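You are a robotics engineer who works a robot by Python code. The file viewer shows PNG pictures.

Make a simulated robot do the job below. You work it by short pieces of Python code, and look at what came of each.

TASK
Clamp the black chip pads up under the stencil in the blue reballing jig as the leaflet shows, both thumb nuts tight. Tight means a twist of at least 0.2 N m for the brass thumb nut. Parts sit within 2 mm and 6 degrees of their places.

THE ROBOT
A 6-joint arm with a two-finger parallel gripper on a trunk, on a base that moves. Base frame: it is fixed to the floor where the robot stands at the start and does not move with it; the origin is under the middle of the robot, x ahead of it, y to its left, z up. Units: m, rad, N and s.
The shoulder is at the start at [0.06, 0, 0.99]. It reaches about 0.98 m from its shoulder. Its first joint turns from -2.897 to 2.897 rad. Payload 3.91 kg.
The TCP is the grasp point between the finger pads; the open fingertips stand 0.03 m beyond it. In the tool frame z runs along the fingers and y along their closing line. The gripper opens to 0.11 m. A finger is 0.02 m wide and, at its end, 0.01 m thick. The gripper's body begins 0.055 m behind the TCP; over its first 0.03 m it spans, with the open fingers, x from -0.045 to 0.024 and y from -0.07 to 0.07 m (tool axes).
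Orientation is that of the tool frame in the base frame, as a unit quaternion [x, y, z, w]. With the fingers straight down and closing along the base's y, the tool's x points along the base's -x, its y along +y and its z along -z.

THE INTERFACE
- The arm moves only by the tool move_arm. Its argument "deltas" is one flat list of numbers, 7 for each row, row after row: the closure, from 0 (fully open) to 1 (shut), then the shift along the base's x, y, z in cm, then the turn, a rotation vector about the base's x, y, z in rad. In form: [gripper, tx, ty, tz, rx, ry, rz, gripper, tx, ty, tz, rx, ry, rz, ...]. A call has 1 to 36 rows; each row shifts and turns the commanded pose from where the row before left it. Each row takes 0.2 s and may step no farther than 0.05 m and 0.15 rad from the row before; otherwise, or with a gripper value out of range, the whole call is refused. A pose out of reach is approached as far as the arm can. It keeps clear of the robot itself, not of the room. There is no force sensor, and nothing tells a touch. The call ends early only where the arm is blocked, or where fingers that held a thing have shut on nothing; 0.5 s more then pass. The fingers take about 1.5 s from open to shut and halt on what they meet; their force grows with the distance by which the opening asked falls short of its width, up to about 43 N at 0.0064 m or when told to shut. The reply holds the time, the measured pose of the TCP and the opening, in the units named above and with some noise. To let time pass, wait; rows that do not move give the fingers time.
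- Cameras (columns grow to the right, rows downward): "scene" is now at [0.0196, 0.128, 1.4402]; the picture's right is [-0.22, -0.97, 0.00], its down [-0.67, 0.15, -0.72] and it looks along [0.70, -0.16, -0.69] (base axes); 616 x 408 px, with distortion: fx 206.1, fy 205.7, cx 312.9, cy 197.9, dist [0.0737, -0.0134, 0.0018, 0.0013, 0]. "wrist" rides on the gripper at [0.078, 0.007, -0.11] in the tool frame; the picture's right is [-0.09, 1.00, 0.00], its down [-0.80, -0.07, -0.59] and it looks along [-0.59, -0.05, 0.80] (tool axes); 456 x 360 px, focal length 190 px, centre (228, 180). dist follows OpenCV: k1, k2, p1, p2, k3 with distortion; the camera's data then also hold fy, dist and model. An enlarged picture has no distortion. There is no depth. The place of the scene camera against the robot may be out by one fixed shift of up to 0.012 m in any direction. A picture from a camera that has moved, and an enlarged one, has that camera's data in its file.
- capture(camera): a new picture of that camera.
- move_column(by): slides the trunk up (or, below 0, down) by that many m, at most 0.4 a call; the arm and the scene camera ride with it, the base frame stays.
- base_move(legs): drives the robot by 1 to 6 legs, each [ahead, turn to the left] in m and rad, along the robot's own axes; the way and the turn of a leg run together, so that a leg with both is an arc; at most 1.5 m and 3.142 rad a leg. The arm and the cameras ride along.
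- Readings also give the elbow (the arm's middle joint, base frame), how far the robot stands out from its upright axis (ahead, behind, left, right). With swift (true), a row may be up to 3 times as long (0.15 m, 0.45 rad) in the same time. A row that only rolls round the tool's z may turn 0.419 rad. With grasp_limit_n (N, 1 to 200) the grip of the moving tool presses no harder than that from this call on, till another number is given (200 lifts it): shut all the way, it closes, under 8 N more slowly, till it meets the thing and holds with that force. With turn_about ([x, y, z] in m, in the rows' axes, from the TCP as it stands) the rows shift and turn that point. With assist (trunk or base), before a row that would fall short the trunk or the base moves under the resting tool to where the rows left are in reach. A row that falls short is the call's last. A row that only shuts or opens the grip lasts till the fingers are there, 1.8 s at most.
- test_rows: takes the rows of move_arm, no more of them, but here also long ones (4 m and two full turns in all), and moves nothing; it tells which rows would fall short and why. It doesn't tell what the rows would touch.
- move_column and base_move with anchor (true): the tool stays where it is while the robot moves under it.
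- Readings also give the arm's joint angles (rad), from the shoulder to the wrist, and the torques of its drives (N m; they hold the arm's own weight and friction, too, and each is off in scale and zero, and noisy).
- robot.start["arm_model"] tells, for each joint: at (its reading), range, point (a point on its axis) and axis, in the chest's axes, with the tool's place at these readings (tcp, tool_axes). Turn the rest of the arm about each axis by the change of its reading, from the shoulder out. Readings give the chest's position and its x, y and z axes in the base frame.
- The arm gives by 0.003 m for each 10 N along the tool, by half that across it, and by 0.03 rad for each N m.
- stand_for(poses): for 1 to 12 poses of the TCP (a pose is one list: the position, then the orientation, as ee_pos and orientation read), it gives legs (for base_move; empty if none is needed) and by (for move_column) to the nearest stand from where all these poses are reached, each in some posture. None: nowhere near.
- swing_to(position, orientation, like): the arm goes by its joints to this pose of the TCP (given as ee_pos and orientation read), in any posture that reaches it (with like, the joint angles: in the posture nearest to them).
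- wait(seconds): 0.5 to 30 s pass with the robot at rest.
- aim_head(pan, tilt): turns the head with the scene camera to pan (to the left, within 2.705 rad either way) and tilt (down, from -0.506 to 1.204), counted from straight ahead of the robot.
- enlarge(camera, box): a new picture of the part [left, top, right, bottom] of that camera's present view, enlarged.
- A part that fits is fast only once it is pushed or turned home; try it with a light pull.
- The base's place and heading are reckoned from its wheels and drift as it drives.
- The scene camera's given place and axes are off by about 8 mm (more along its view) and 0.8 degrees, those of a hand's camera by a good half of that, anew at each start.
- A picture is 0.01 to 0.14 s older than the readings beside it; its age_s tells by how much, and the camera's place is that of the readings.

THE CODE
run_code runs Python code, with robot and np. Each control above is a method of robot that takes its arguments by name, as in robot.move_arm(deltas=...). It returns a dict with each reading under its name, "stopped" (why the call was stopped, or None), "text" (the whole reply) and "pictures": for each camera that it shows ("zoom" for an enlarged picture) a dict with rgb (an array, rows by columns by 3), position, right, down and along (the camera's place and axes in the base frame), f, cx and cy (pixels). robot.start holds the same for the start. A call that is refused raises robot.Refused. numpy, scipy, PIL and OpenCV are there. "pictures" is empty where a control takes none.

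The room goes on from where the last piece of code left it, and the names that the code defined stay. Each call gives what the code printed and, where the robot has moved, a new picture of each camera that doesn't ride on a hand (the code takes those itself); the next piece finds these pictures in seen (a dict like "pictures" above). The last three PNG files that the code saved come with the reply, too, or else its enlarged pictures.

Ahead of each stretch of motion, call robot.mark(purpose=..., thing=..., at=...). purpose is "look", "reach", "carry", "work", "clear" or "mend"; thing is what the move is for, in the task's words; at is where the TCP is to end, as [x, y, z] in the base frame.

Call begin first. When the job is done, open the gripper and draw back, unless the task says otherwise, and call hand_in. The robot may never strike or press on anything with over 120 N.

Request:
begin()

```text
The code runs in /workdir/runs/start0.
time_s: 0.0
ee_pos: [0.3874, 0.1851, 1.1557]
orientation: [0.0, 1.0, 0.0, 0.0]
finger_gap: 0.1098
joint angles: [-0.513, -0.08, 0.0, 1.836, 0.0, 1.388, 0.513]
joint torques: [0.23, -9.61, 0.01, -9.75, -0.09, 0.07, 0.06]
elbow: [0.0662, 0.002, 1.3905]
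trunk travel left (down, up): [-0.415, 0.195]
robot x, y, heading: [0.0014, 0.0003, -0.004]
stands out: [0.441, 0.26, 0.263, 0.263]
chest position: [0.0001, 0.0003, 0.9902]
chest axes: [[1.0, 0.0, 0.0], [0.0, 1.0, 0.0], [0.0, 0.0, 1.0]]
head pan, tilt: [-0.225, 0.763]
at 0 s; pictures: scene
```

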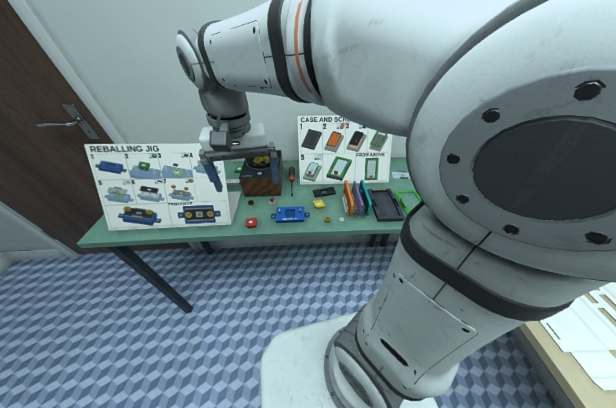

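```python
import pprint
s=robot.start
for k,v in s.items():
    if k not in('pictures',): print(k, v)
print({k:(v if k!='rgb' else v.shape) for k,v in s['pictures']['scene'].items()})
z1=robot.enlarge(camera='scene',box=[80,135,235,235])
z2=robot.enlarge(camera='scene',box=[235,170,355,245])
print(z1['text'])
print({k:(v if k!='rgb' else v.shape) for k,v in z1['pictures']['zoom'].items()})
```

```text
stopped None
text time_s: 0.0
ee_pos: [0.3874, 0.1851, 1.1557]
orientation: [0.0, 1.0, 0.0, 0.0]
finger_gap: 0.1098
joint angles: [-0.513, -0.08, 0.0, 1.836, 0.0, 1.388, 0.513]
joint torques: [0.23, -9.61, 0.01, -9.75, -0.09, 0.07, 0.06]
elbow: [0.0662, 0.002, 1.3905]
trunk travel left (down, up): [-0.415, 0.195]
robot x, y, heading: [0.0014, 0.0003, -0.004]
stands out: [0.441, 0.26, 0.263, 0.263]
chest position: [0.0001, 0.0003, 0.9902]
chest axes: [[1.0, 0.0, 0.0], [0.0, 1.0, 0.0], [0.0, 0.0, 1.0]]
head pan, tilt: [-0.225, 0.763]
time_s 0.0
ee_pos [0.3874, 0.1851, 1.1557]
orientation [0.0, 1.0, 0.0, 0.0]
finger_gap 0.1098
joint angles [-0.513, -0.08, 0.0, 1.836, 0.0, 1.388, 0.513]
joint torques [0.23, -9.61, 0.01, -9.75, -0.09, 0.07, 0.06]
elbow [0.0662, 0.002, 1.3905]
trunk travel left (down, up) [-0.415, 0.195]
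robot x, y, heading [0.0014, 0.0003, -0.004]
stands out [0.441, 0.26, 0.263, 0.263]
chest position [0.0001, 0.0003, 0.9902]
chest axes [[1.0, 0.0, 0.0], [0.0, 1.0, 0.0], [0.0, 0.0, 1.0]]
head pan, tilt [-0.225, 0.763]
arm_model {'at': [-0.51243, -0.08081, 0.0, 1.83556, 0.0, 1.38701, 0.51243], 'range': [[-2.86234, 2.86234], [-1.46608, 2.05949], [0.0, 0.0], [0.03491, 2.56563], [-2.86234, 2.86234], [-2.00713, 2.00713], [-3.00197, 3.00197]], 'point': [[0.06, 0.0, -0.1598], [0.06, 0.0, 0.0002], [0.0515, -0.0048, 0.1198], [0.0646, 0.0026, 0.4019], [0.1721, 0.063, 0.4174], [0.3877, 0.1843, 0.3714], [0.3877, 0.1843, 0.3014]], 'axis': [[0.0, 0.0, -1.0], [-0.4902, 0.8716, 0.0], [0.0, 0.0, 0.0], [-0.4902, 0.8716, 0.0], [0.8569, 0.482, -0.1828], [-0.4902, 0.8716, 0.0], [0.0, 0.0, -1.0]], 'slides': [False, False, False, False, False, False, False], 'tcp': [0.3877, 0.1843, 0.1664], 'tool_axes': [[-1.0, 0.0, 0.0], [0.0, 1.0, 0.0], [0.0, 0.0, -1.0]]}
{'position': array([0.0196, 0.128 , 1.4402]), 'right': array([-0.2236, -0.9747,  0.    ]), 'down': array([-0.6736,  0.1545, -0.7228]), 'along': array([ 0.7044, -0.1617, -0.6911]), 'f': 206.1, 'cx': 312.9, 'cy': 197.9, 'fy': 205.7, 'dist': array([ 0.0737, -0.0134,  0.0018,  0.0013,  0.    ]), 'model': 'radial', 'age_s': 0.035, 'rgb': (408, 616, 3)}
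4.15 times; it has an f, cx and cy of its own
{'position': array([0.0196, 0.128 , 1.4402]), 'right': array([-0.2236, -0.9747,  0.    ]), 'down': array([-0.6736,  0.1545, -0.7228]), 'along': array([ 0.7044, -0.1617, -0.6911]), 'f': 856.0, 'cx': 922.9, 'cy': 258.3, 'age_s': 0.035, 'rgb': (411, 616, 3)}
at 0 s; pictures: 002_zoom.png, 003_zoom.png
```

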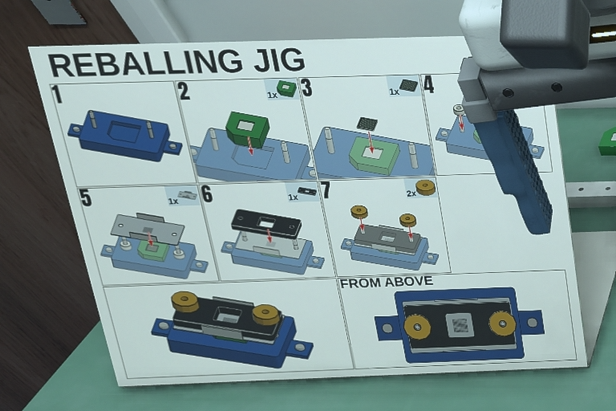

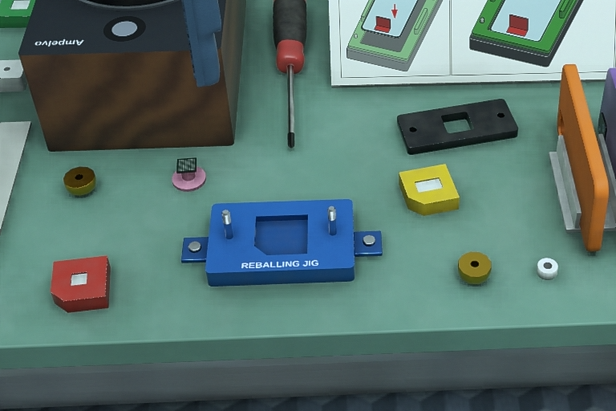

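```python
from PIL import Image
import cv2
def save(a,name,scale=1):
    im=Image.fromarray(np.asarray(a).astype(np.uint8))
    if scale!=1: im=im.resize((int(im.width*scale),int(im.height*scale)),Image.LANCZOS)
    im.save(name)
def zoom(cam,box):
    return robot.enlarge(camera=cam,box=box)['pictures']['zoom']
a=zoom('scene',[125,150,185,185]); b=zoom('scene',[170,148,230,188]); c=zoom('scene',[200,150,300,215])
save(a['rgb'],'a.png',1.6);save(b['rgb'],'b.png',1.6);save(c['rgb'],'c.png',1.6)
```

```text
at 0 s; pictures: a.png, b.png, c.png
```

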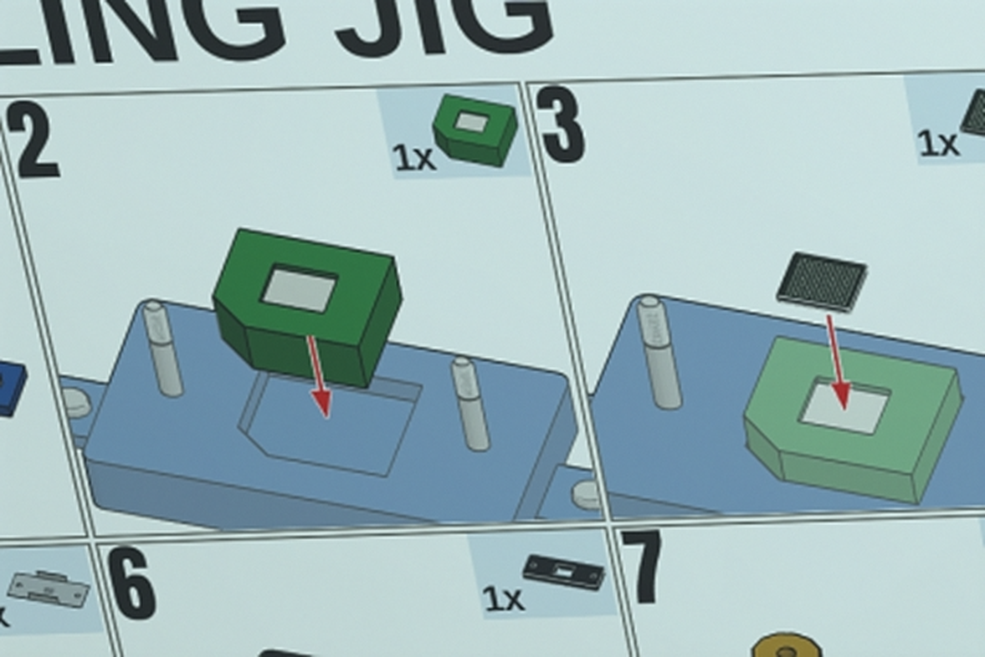

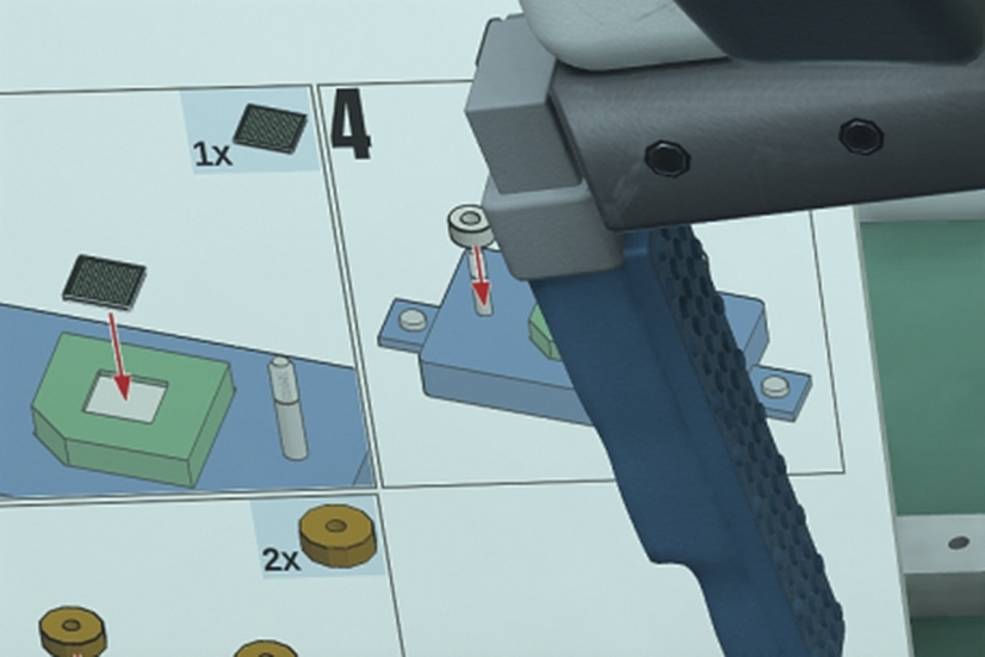

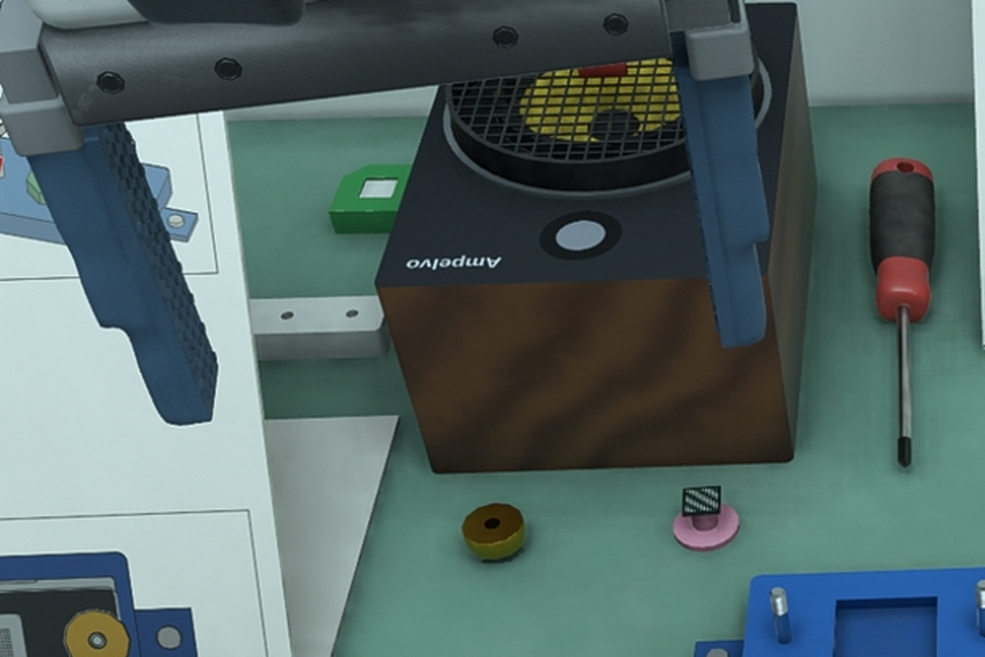

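```python
a=zoom('scene',[98,177,168,207]); b=zoom('scene',[160,175,230,230]); 
w=robot.capture(camera='wrist')['pictures']['wrist']
print({k:(v if k!='rgb' else v.shape) for k,v in w.items()})
save(a['rgb'],'a.png',1.8);save(b['rgb'],'b.png',1.6);save(w['rgb'],'c.png',2)
```

```text
{'position': array([0.3097, 0.1903, 1.2656]), 'right': array([ 0.0869,  0.9962, -0.0022]), 'down': array([ 0.8012, -0.0686,  0.5945]), 'along': array([ 0.5921, -0.0534, -0.8041]), 'f': 189.9, 'cx': 228.0, 'cy': 180.0, 'age_s': 0.041, 'rgb': (360, 456, 3)}
at 0 s; pictures: a.png, b.png, c.png
```

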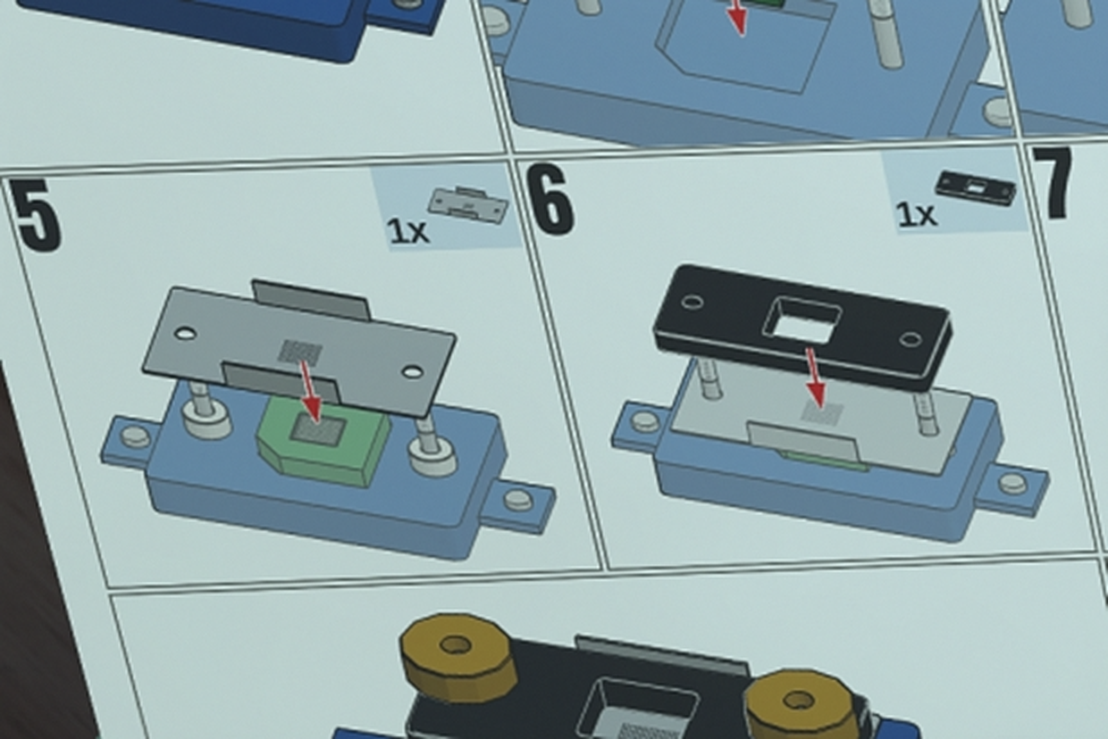

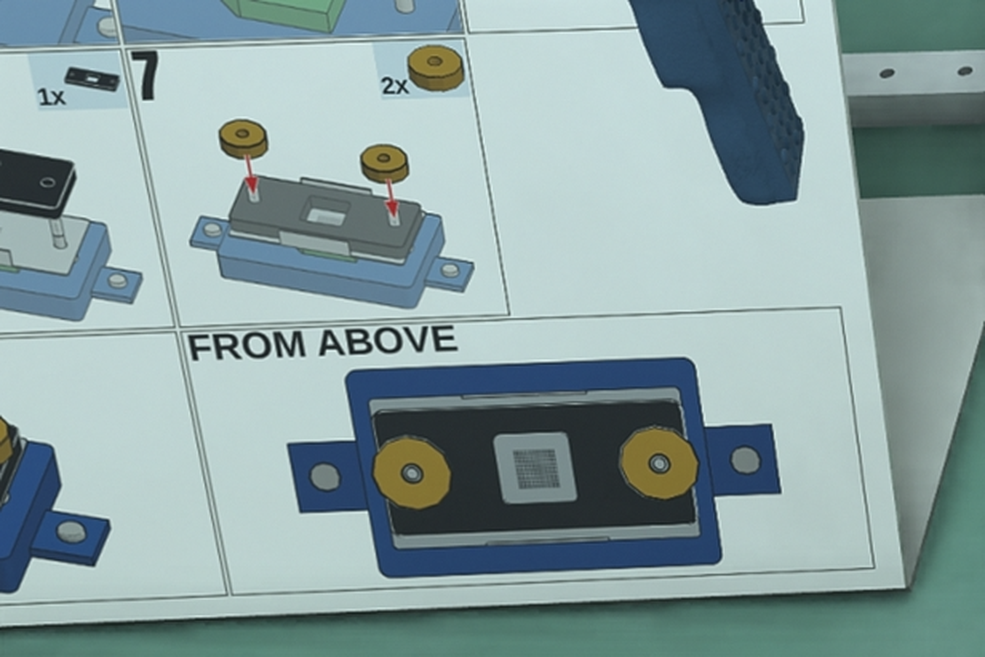

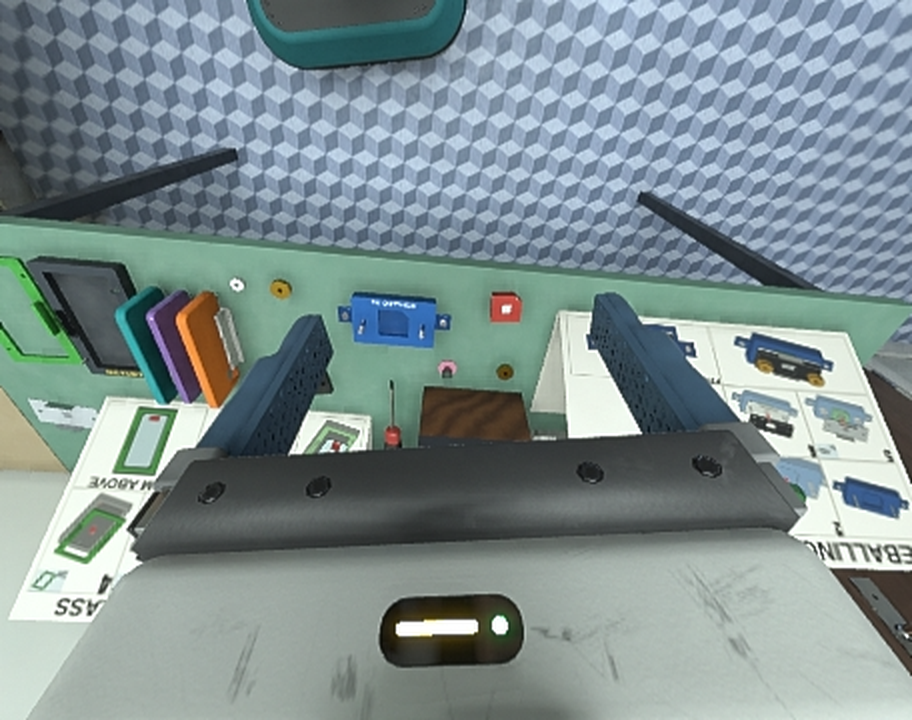

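```python
a=zoom('scene',[335,155,425,225]); b=zoom('wrist',[0,170,70,230]); c=zoom('wrist',[90,120,290,230])
save(a['rgb'],'a.png',1.6);save(b['rgb'],'b.png',2);save(c['rgb'],'c.png',2.4)
```

```text
at 0 s; pictures: a.png, b.png, c.png
```

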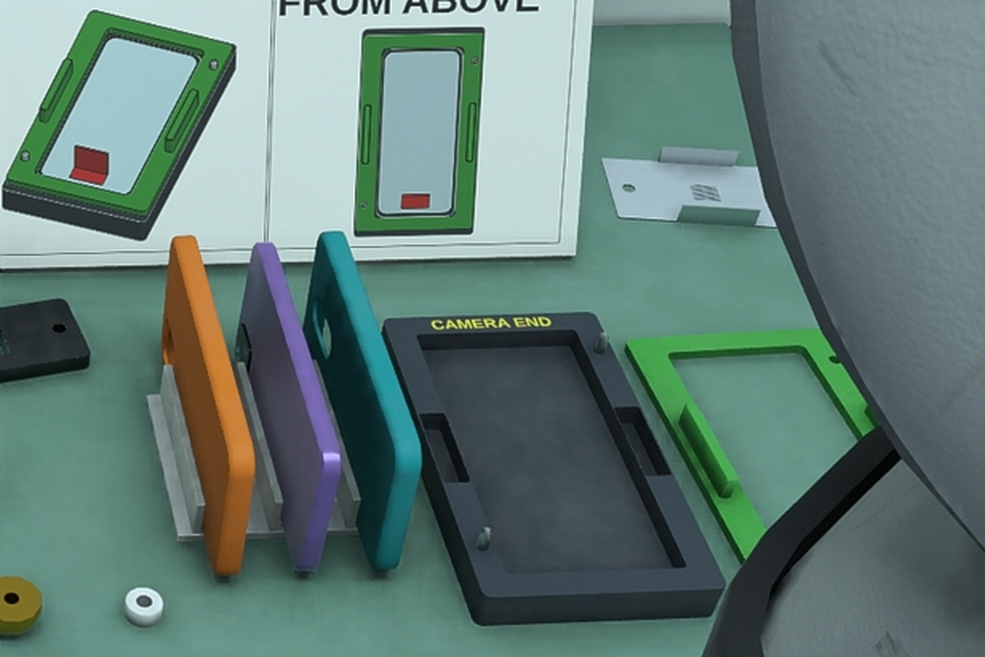

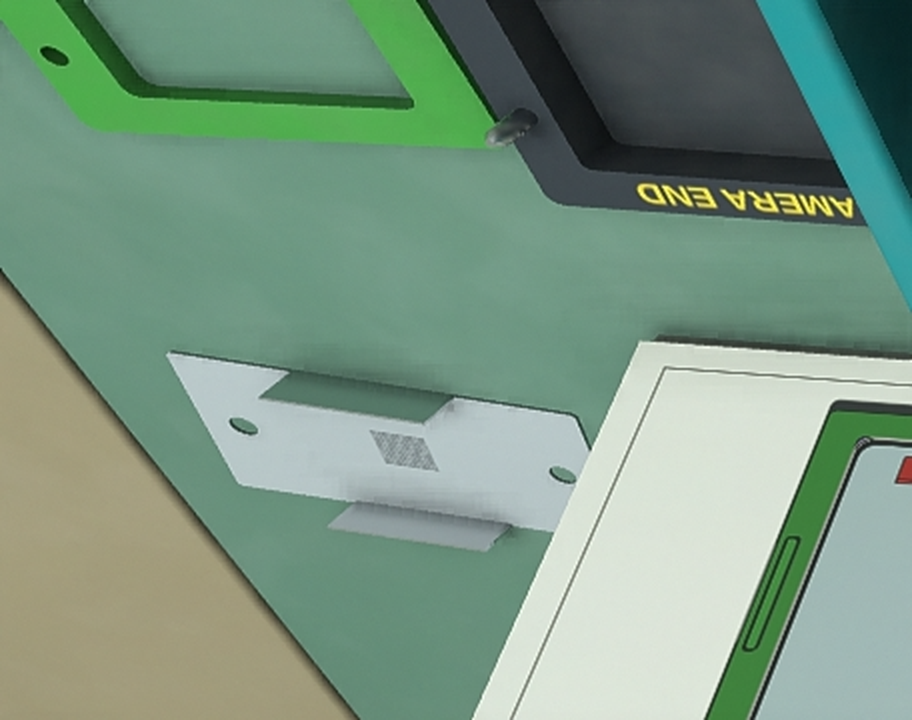

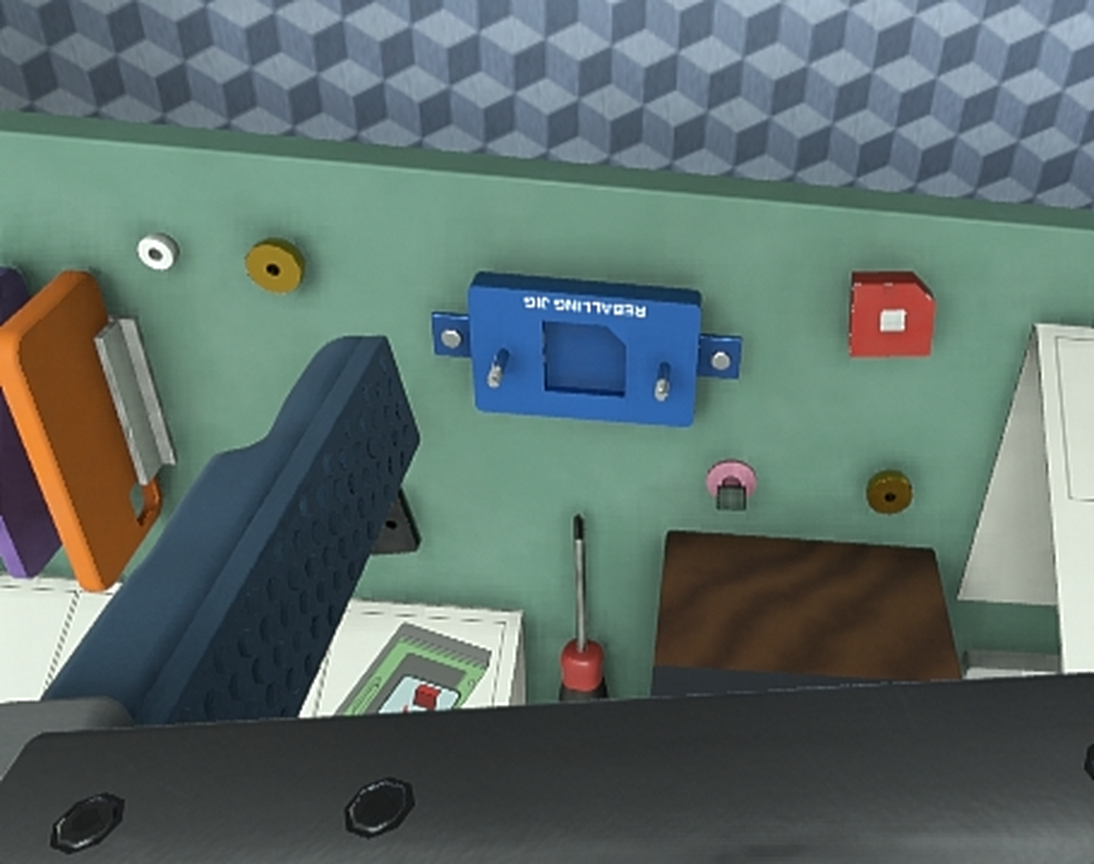

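```python
from scipy.spatial.transform import Rotation as Rot
def ray(p,u,v):
    if 'dist' in p and p.get('dist') is not None:
        K=np.array([[p['f'],0,p['cx']],[0,p.get('fy',p['f']),p['cy']],[0,0,1]])
        xy=cv2.undistortPoints(np.array([[[u,v]]],float),K,np.array(p['dist'],float))[0,0]
    else:
        xy=np.array([(u-p['cx'])/p['f'],(v-p['cy'])/p['f']])
    d=np.array(p['along'])+xy[0]*np.array(p['right'])+xy[1]*np.array(p['down'])
    return np.array(p['position'],float),d/np.linalg.norm(d)
def onz(p,u,v,z):
    o,d=ray(p,u,v); return o+d*(z-o[2])/d[2]
def tri(obs):
    A=np.zeros((3,3));b=np.zeros(3);R=[]
    for p,u,v in obs:
        o,d=ray(p,u,v);M=np.eye(3)-np.outer(d,d);A+=M;b+=M@o;R.append((o,M))
    x=np.linalg.solve(A,b)
    return x,[float(np.linalg.norm(M@(x-o))) for o,M in R]
def proj(p,X):
    X=np.atleast_2d(X)-p['position']
    c=np.stack([X@p['right'],X@p['down'],X@p['along']],1)
    if 'dist' in p and p.get('dist') is not None:
        K=np.array([[p['f'],0,p['cx']],[0,p.get('fy',p['f']),p['cy']],[0,0,1]])
        return cv2.projectPoints(c,np.zeros(3),np.zeros(3),K,np.array(p['dist'],float))[0][:,0]
    return np.stack([p['cx']+p['f']*c[:,0]/c[:,2],p['cy']+p['f']*c[:,1]/c[:,2]],1)
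def meta(p): return {k:(v if k!='rgb' else v.shape) for k,v in p.items()}
np.set_printoptions(precision=4,suppress=True,linewidth=150)
S0=zoom('scene',[266,196,316,229]); W0=zoom('wrist',[160,130,236,190])
print(meta(S0));print(meta(W0))
save(S0['rgb'],'a.png',2);save(W0['rgb'],'b.png',2)
```

```text
{'position': array([0.0196, 0.128 , 1.4402]), 'right': array([-0.2236, -0.9747,  0.    ]), 'down': array([-0.6736,  0.1545, -0.7228]), 'along': array([ 0.7044, -0.1617, -0.6911]), 'f': 2544.0, 'cx': 577.4, 'cy': 25.2, 'age_s': 0.035, 'rgb': (411, 616, 3)}
{'position': array([0.3097, 0.1903, 1.2656]), 'right': array([ 0.0869,  0.9962, -0.0022]), 'down': array([ 0.8012, -0.0686,  0.5945]), 'along': array([ 0.5921, -0.0534, -0.8041]), 'f': 1139.3, 'cx': 408.0, 'cy': 300.0, 'age_s': 0.041, 'rgb': (360, 456, 3)}
at 0 s; pictures: a.png, b.png
```

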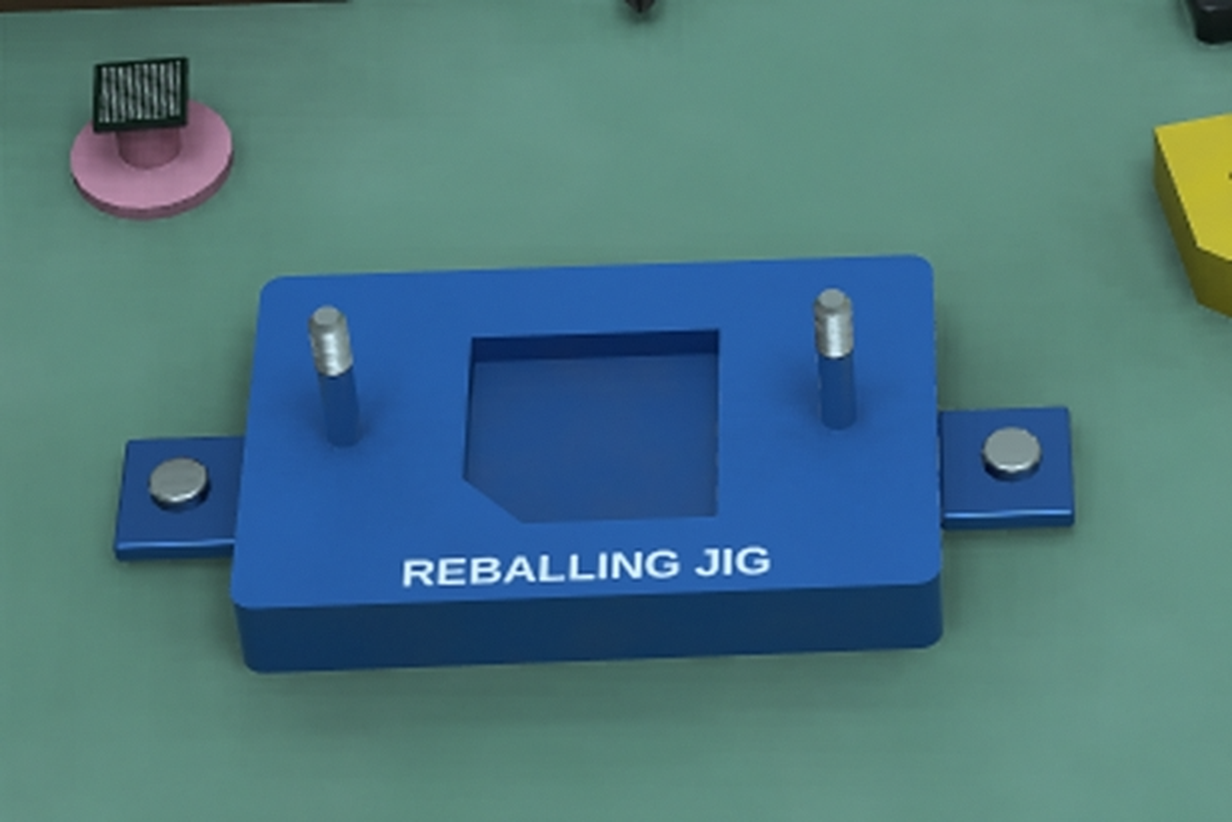

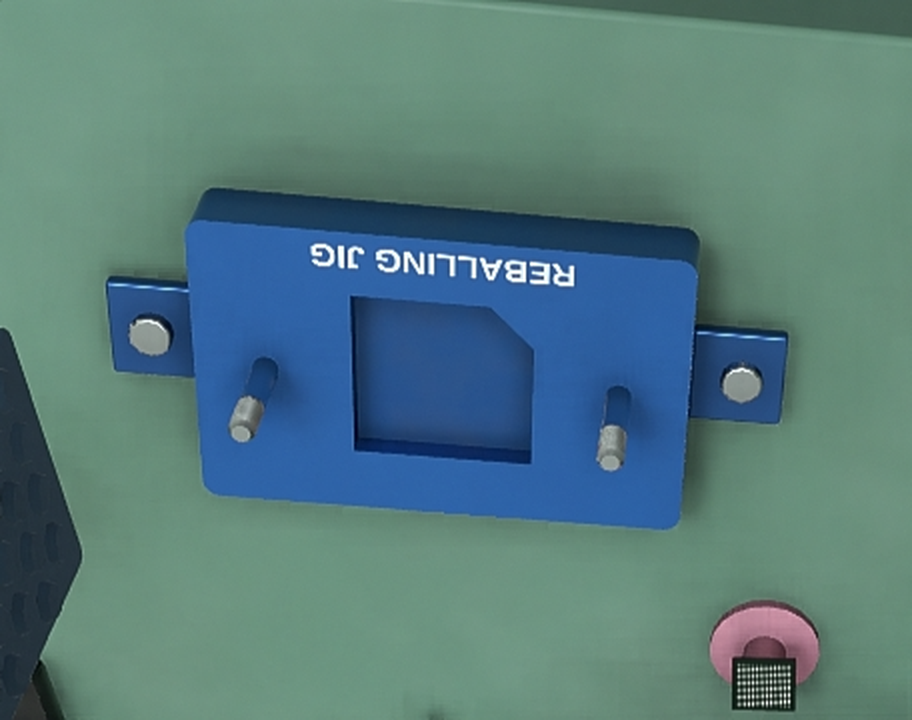

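```python
pairs={'studL_top':((327,316),(610,463)),'studR_top':((832,298),(241,433)),
'screwL':((178,479),(742,385)),'screwR':((1012,449),(150,337)),
'pk_farL':((472,338),(531,464)),'pk_farR':((719,330),(354,450)),'pk_nearR':((717,516),(351,296)),'pk_ch1':((524,522),(489,307)),'pk_ch2':((463,478),(534,349)),
'chip_farL':((95,64),(795,710)),'chip_farR':((188,57),(732,709))}
for k,(a,b) in pairs.items():
    x,r=tri([(S0,a[0]/2,a[1]/2),(W0,b[0]/2,b[1]/2)]);print(k,x,np.round(r,4))
a=zoom('scene',[218,150,268,200]);print(meta(a));Sg=a
save(a['rgb'],'a.png',2)
b=zoom('scene',[60,170,260,270]);save(b['rgb'],'b.png',2)
c=zoom('scene',[260,100,440,220]);save(c['rgb'],'c.png',2)
```

```text
studL_top [0.5408 0.1309 0.9027] [0.0009 0.0009]
studR_top [0.5333 0.0591 0.8958] [0.0004 0.0004]
screwL [0.5453 0.1555 0.8692] [0.002 0.002]
screwR [0.5311 0.0331 0.8587] [0.0002 0.0002]
pk_farL [0.5564 0.1103 0.8766] [0.0007 0.0007]
pk_farR [0.5524 0.0737 0.8733] [0.0002 0.0002]
pk_nearR [0.5193 0.0796 0.8691] [0.0005 0.0005]
pk_ch1 [0.5221 0.1073 0.8722] [0.0009 0.0009]
pk_ch2 [0.5313 0.115  0.8738] [0.001 0.001]
chip_farL [0.6094 0.1599 0.8956] [0.0012 0.0012]
chip_farR [0.6105 0.1461 0.8928] [0.0009 0.0009]
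{'position': array([0.0196, 0.128 , 1.4402]), 'right': array([-0.2236, -0.9747,  0.    ]), 'down': array([-0.6736,  0.1545, -0.7228]), 'along': array([ 0.7044, -0.1617, -0.6911]), 'f': 1698.7, 'cx': 877.9, 'cy': 393.2, 'age_s': 0.035, 'rgb': (411, 616, 3)}
at 0 s; pictures: a.png, b.png, c.png
```

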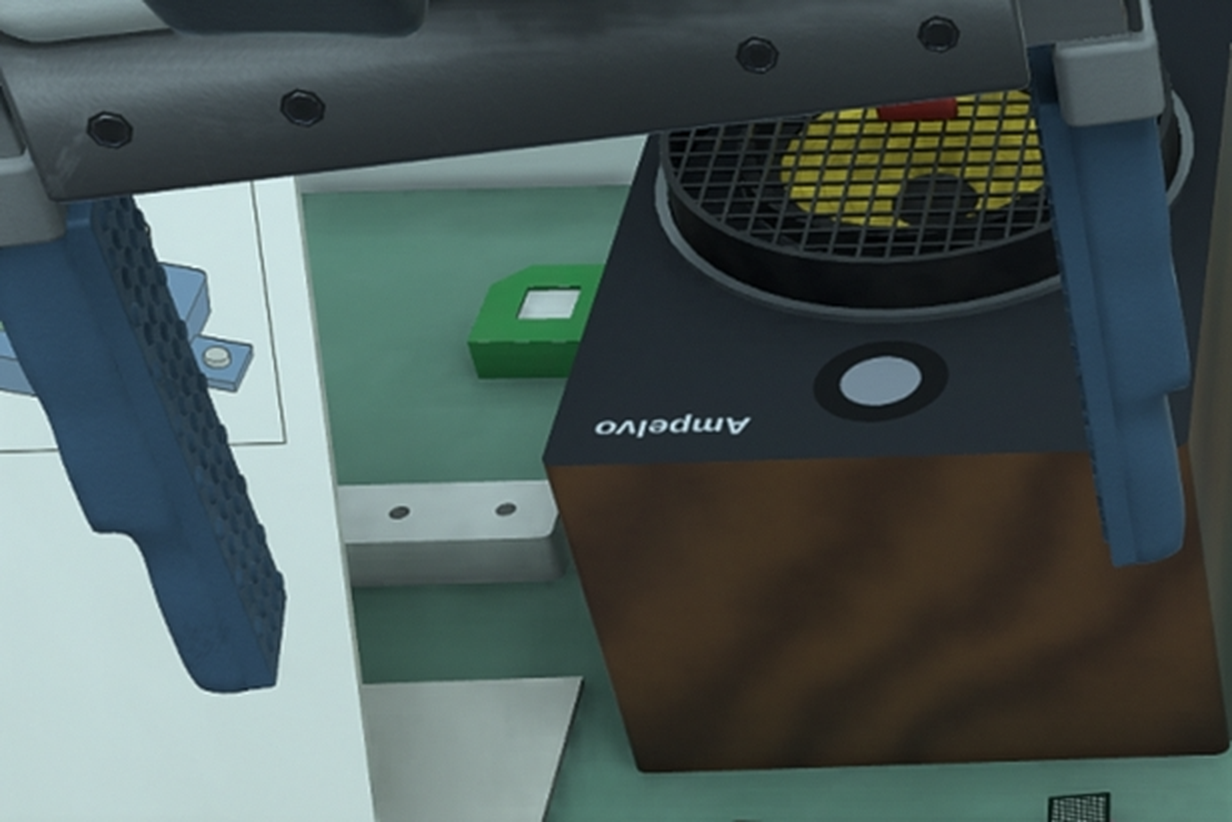

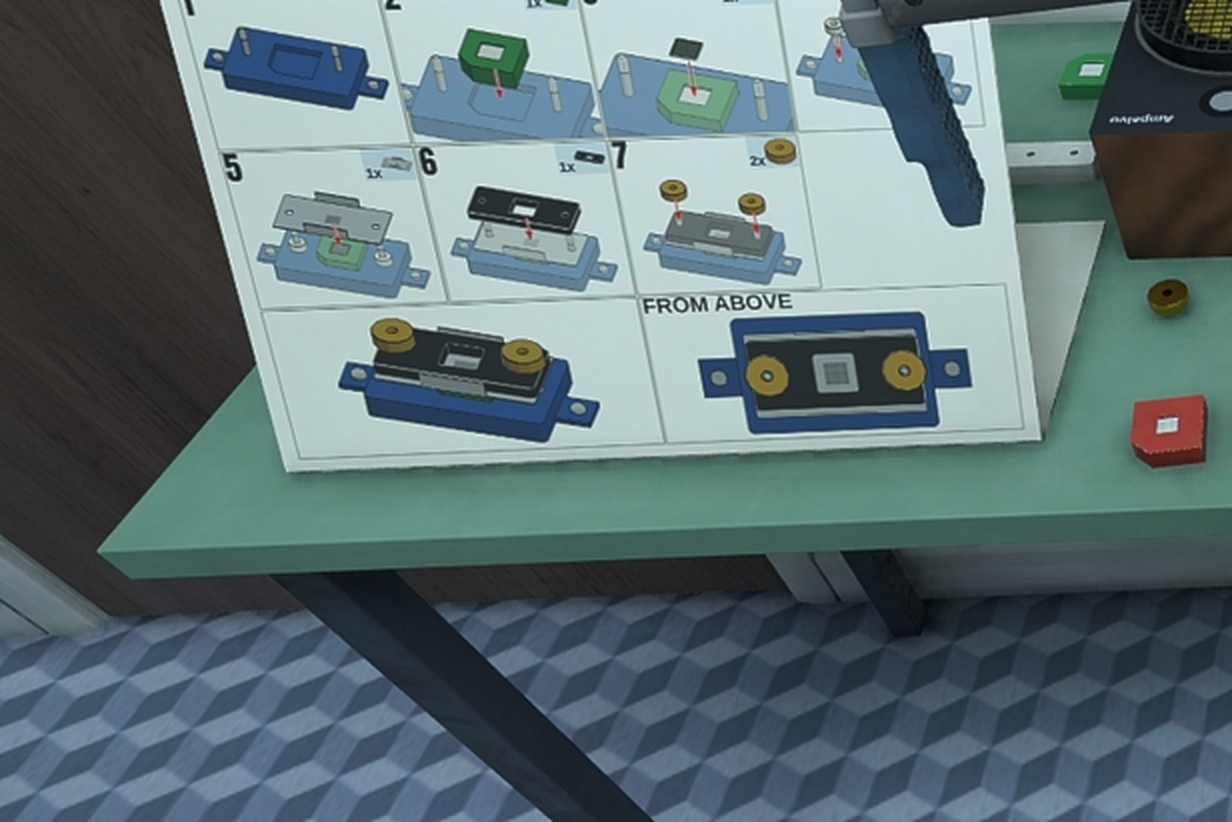

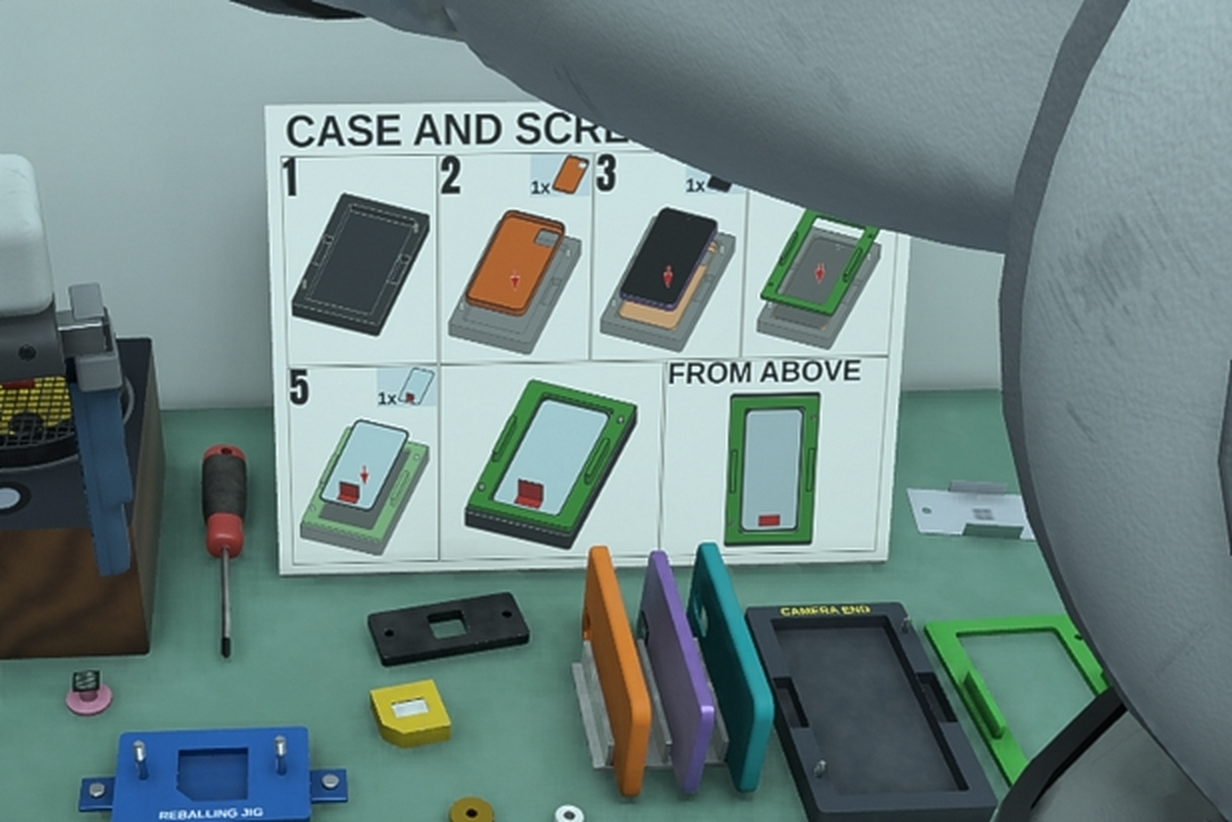

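```python
ZT=0.855
print('green', [onz(Sg,u/2,v/2,ZT+0.014) for u,v in [(469,342),(490,287),(532,266),(549,303),(578,341)]])
print('green bottom', onz(Sg,478/2,378/2,ZT))
print('box bottom', onz(Sg,638/2,771/2,ZT),onz(Sg,1228/2,752/2,ZT))
for h in (0.06,0.08,0.09,0.1,0.11): print('box top',h, onz(Sg,545/2,461/2,ZT+h))
print('bar', onz(Sg,560/2,578/2,ZT),onz(Sg,352/2,585/2,ZT))
print('leaflet foot', onz(Sg,583/2,678/2,ZT))
print('back edge', onz(Sg,305/2,194/2,ZT),onz(Sg,628/2,186/2,ZT))
print('leaflet bottom', onz(b,288/2,472/2,ZT),onz(b,1041/2,440/2,ZT))
print('table corner', onz(b,99/2,550/2,ZT), onz(b,1230/2,507/2,ZT))
for n,(u,v) in dict(stencil=(983,514),clamp=(449,625),yellow=(410,707),l2a=(280,575),l2b=(888,562),nutR=(471,812),spacer=(569,816)).items(): print(n,onz(c,u/2,v/2,ZT))
sc=robot.start['pictures']['scene']
print('leaflet top right')
for h in (0.15,0.2,0.22,0.25): print(h,onz(sc,220,147,ZT+h), onz(sc,84,144,ZT+h))
a1=zoom('wrist',[260,140,456,295]); save(a1['rgb'],'a.png',2.4)
a2=zoom('wrist',[0,90,130,200]); save(a2['rgb'],'b.png',2)
a3=zoom('scene',[480,250,616,408]); save(a3['rgb'],'c.png',1.5)
```

```text
green [array([0.8595, 0.3073, 0.869 ]), array([0.8856, 0.3026, 0.869 ]), array([0.8937, 0.2911, 0.869 ]), array([0.8738, 0.2858, 0.869 ]), array([0.8531, 0.2774, 0.869 ])]
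green bottom [0.8617 0.3085 0.855 ]
box bottom [0.6841 0.2627 0.855 ] [0.658  0.1179 0.855 ]
box top 0.06 [0.7363 0.2723 0.915 ]
box top 0.08 [0.709  0.2668 0.935 ]
box top 0.09 [0.6954 0.2641 0.945 ]
box top 0.1 [0.6817 0.2613 0.955 ]
box top 0.11 [0.6681 0.2586 0.965 ]
bar [0.7655 0.2835 0.855 ] [0.7749 0.3373 0.855 ]
leaflet foot [0.7231 0.2768 0.855 ]
back edge [0.9696 0.3637 0.855 ] [0.9521 0.2678 0.855 ]
leaflet bottom [0.6149 0.6959 0.855 ] [0.548  0.3073 0.855 ]
table corner [0.5807 0.7674 0.855 ] [0.48   0.2094 0.855 ]
stencil [ 0.6701 -0.4423  0.855 ]
clamp [ 0.6428 -0.0646  0.855 ]
yellow [ 0.5795 -0.0241  0.855 ]
l2a [0.7129 0.0278 0.855 ]
l2b [ 0.6381 -0.3561  0.855 ]
nutR [ 0.4952 -0.0367  0.855 ]
spacer [ 0.4807 -0.0871  0.855 ]
leaflet top right
0.15 [0.8381 0.3253 1.005 ] [0.9599 0.8247 1.005 ]
0.2 [0.744  0.3026 1.055 ] [0.8519 0.7447 1.055 ]
0.22 [0.7064 0.2936 1.075 ] [0.8087 0.7127 1.075 ]
0.25 [0.65  0.28  1.105] [0.7439 0.6646 1.105 ]
at 0 s; pictures: a.png, b.png, c.png
```

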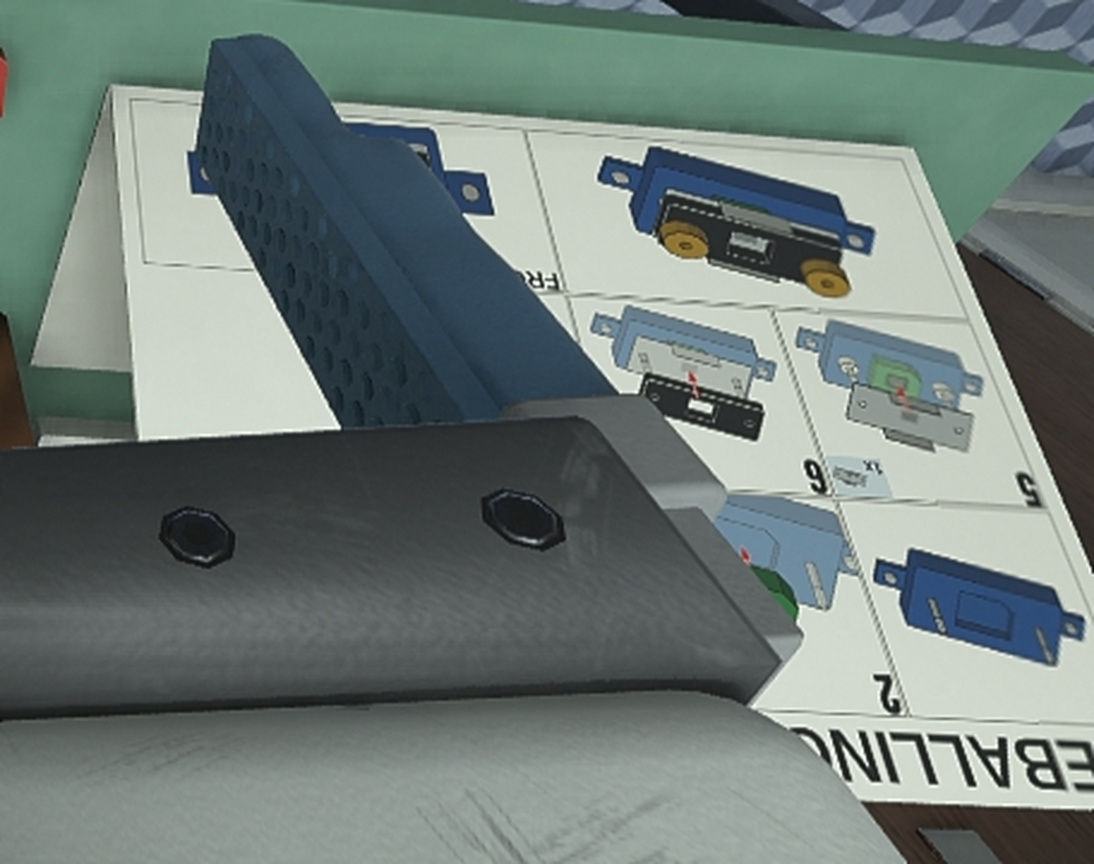

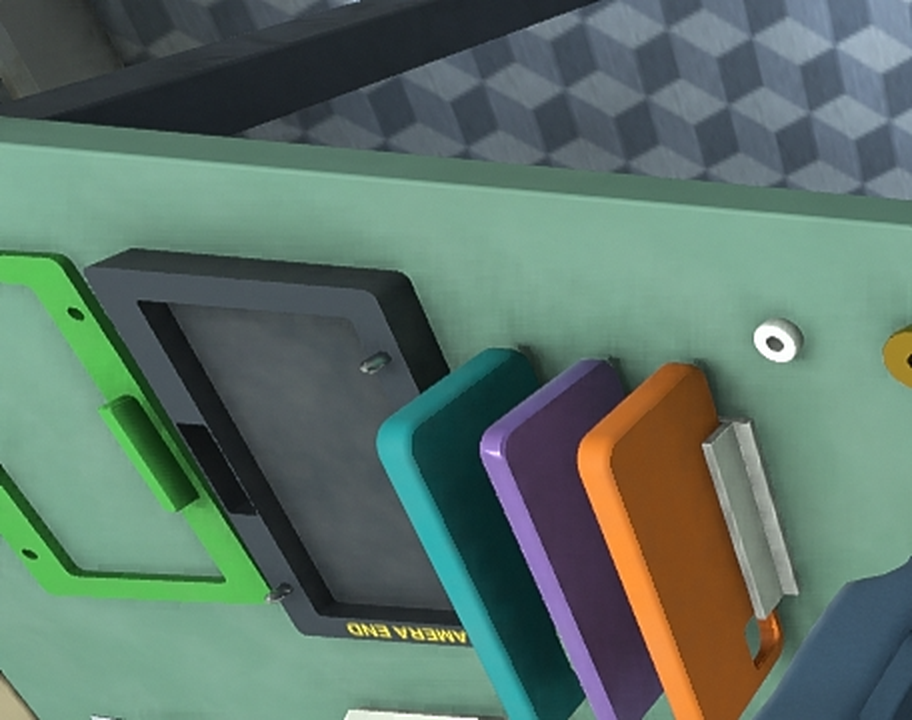

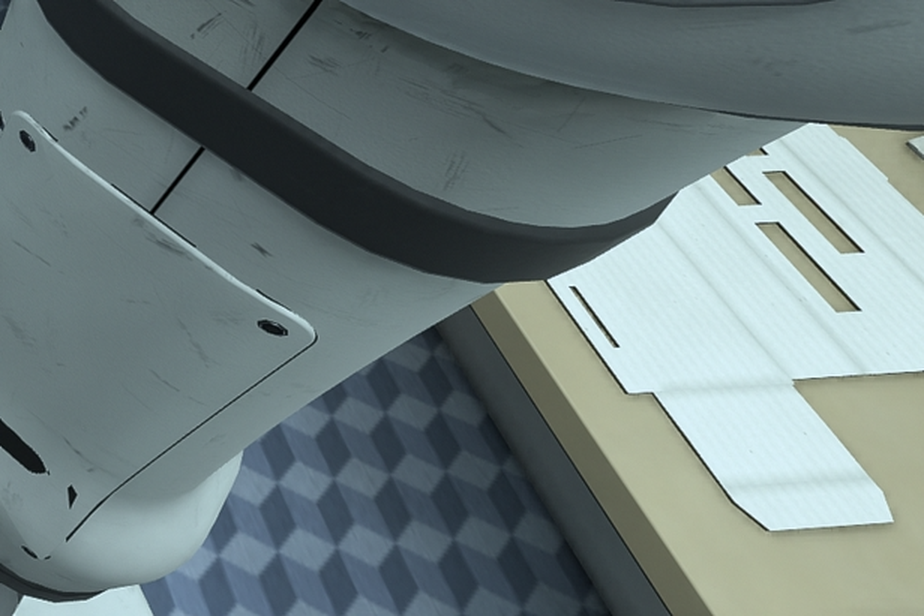

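```python
def Rdown(yaw):
    return Rot.from_rotvec([0,0,yaw])*Rot.from_quat([0,1,0,0])
def pose(p,yaw): return [float(x) for x in p]+[float(x) for x in Rdown(yaw).as_quat()]
ty=np.radians(-10)
r=robot.stand_for(poses=[pose([0.873,0.286,0.887],ty-np.pi/2),pose([0.873,0.286,1.1],ty-np.pi/2),pose([0.535,0.09,0.91],ty),pose([0.48,-0.087,0.887],ty),pose([0.67,-0.44,0.887],ty+np.pi/2)])
print(r['text'])
for i in range(4):
    r=robot.capture(camera='wrist'); print(r['text'][:200].replace('\n',' | ')); print(meta(r['pictures']['wrist']))
print(r.keys())
print('box top back right',onz(c,151/2,339/2,0.955), onz(c,160/2,480/2,ZT))
d=zoom('scene',[165,20,285,200]);save(d['rgb'],'a.png',2);Sgr=d
```

```text
legs: [[0.0, 0.141], [0.5303, 0.0], [0.0, -0.141]]
by: -0.2
taken
{'position': array([0.3097, 0.1903, 1.2656]), 'right': array([ 0.0869,  0.9962, -0.0022]), 'down': array([ 0.8012, -0.0686,  0.5945]), 'along': array([ 0.5921, -0.0534, -0.8041]), 'f': 189.9, 'cx': 228.0, 'cy': 180.0, 'age_s': 0.041, 'rgb': (360, 456, 3)}
taken
{'position': array([0.3097, 0.1903, 1.2656]), 'right': array([ 0.0869,  0.9962, -0.0022]), 'down': array([ 0.8012, -0.0686,  0.5945]), 'along': array([ 0.5921, -0.0534, -0.8041]), 'f': 189.9, 'cx': 228.0, 'cy': 180.0, 'age_s': 0.041, 'rgb': (360, 456, 3)}
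taken
{'position': array([0.3097, 0.1903, 1.2656]), 'right': array([ 0.0869,  0.9962, -0.0022]), 'down': array([ 0.8012, -0.0686,  0.5945]), 'along': array([ 0.5921, -0.0534, -0.8041]), 'f': 189.9, 'cx': 228.0, 'cy': 180.0, 'age_s': 0.041, 'rgb': (360, 456, 3)}
taken
{'position': array([0.3097, 0.1903, 1.2656]), 'right': array([ 0.0869,  0.9962, -0.0022]), 'down': array([ 0.8012, -0.0686,  0.5945]), 'along': array([ 0.5921, -0.0534, -0.8041]), 'f': 189.9, 'cx': 228.0, 'cy': 180.0, 'age_s': 0.041, 'rgb': (360, 456, 3)}
dict_keys(['stopped', 'text', 'taken', 'pictures'])
box top back right [0.8475 0.084  0.955 ] [0.8315 0.0902 0.855 ]
at 0 s; pictures: scene, a.png
```

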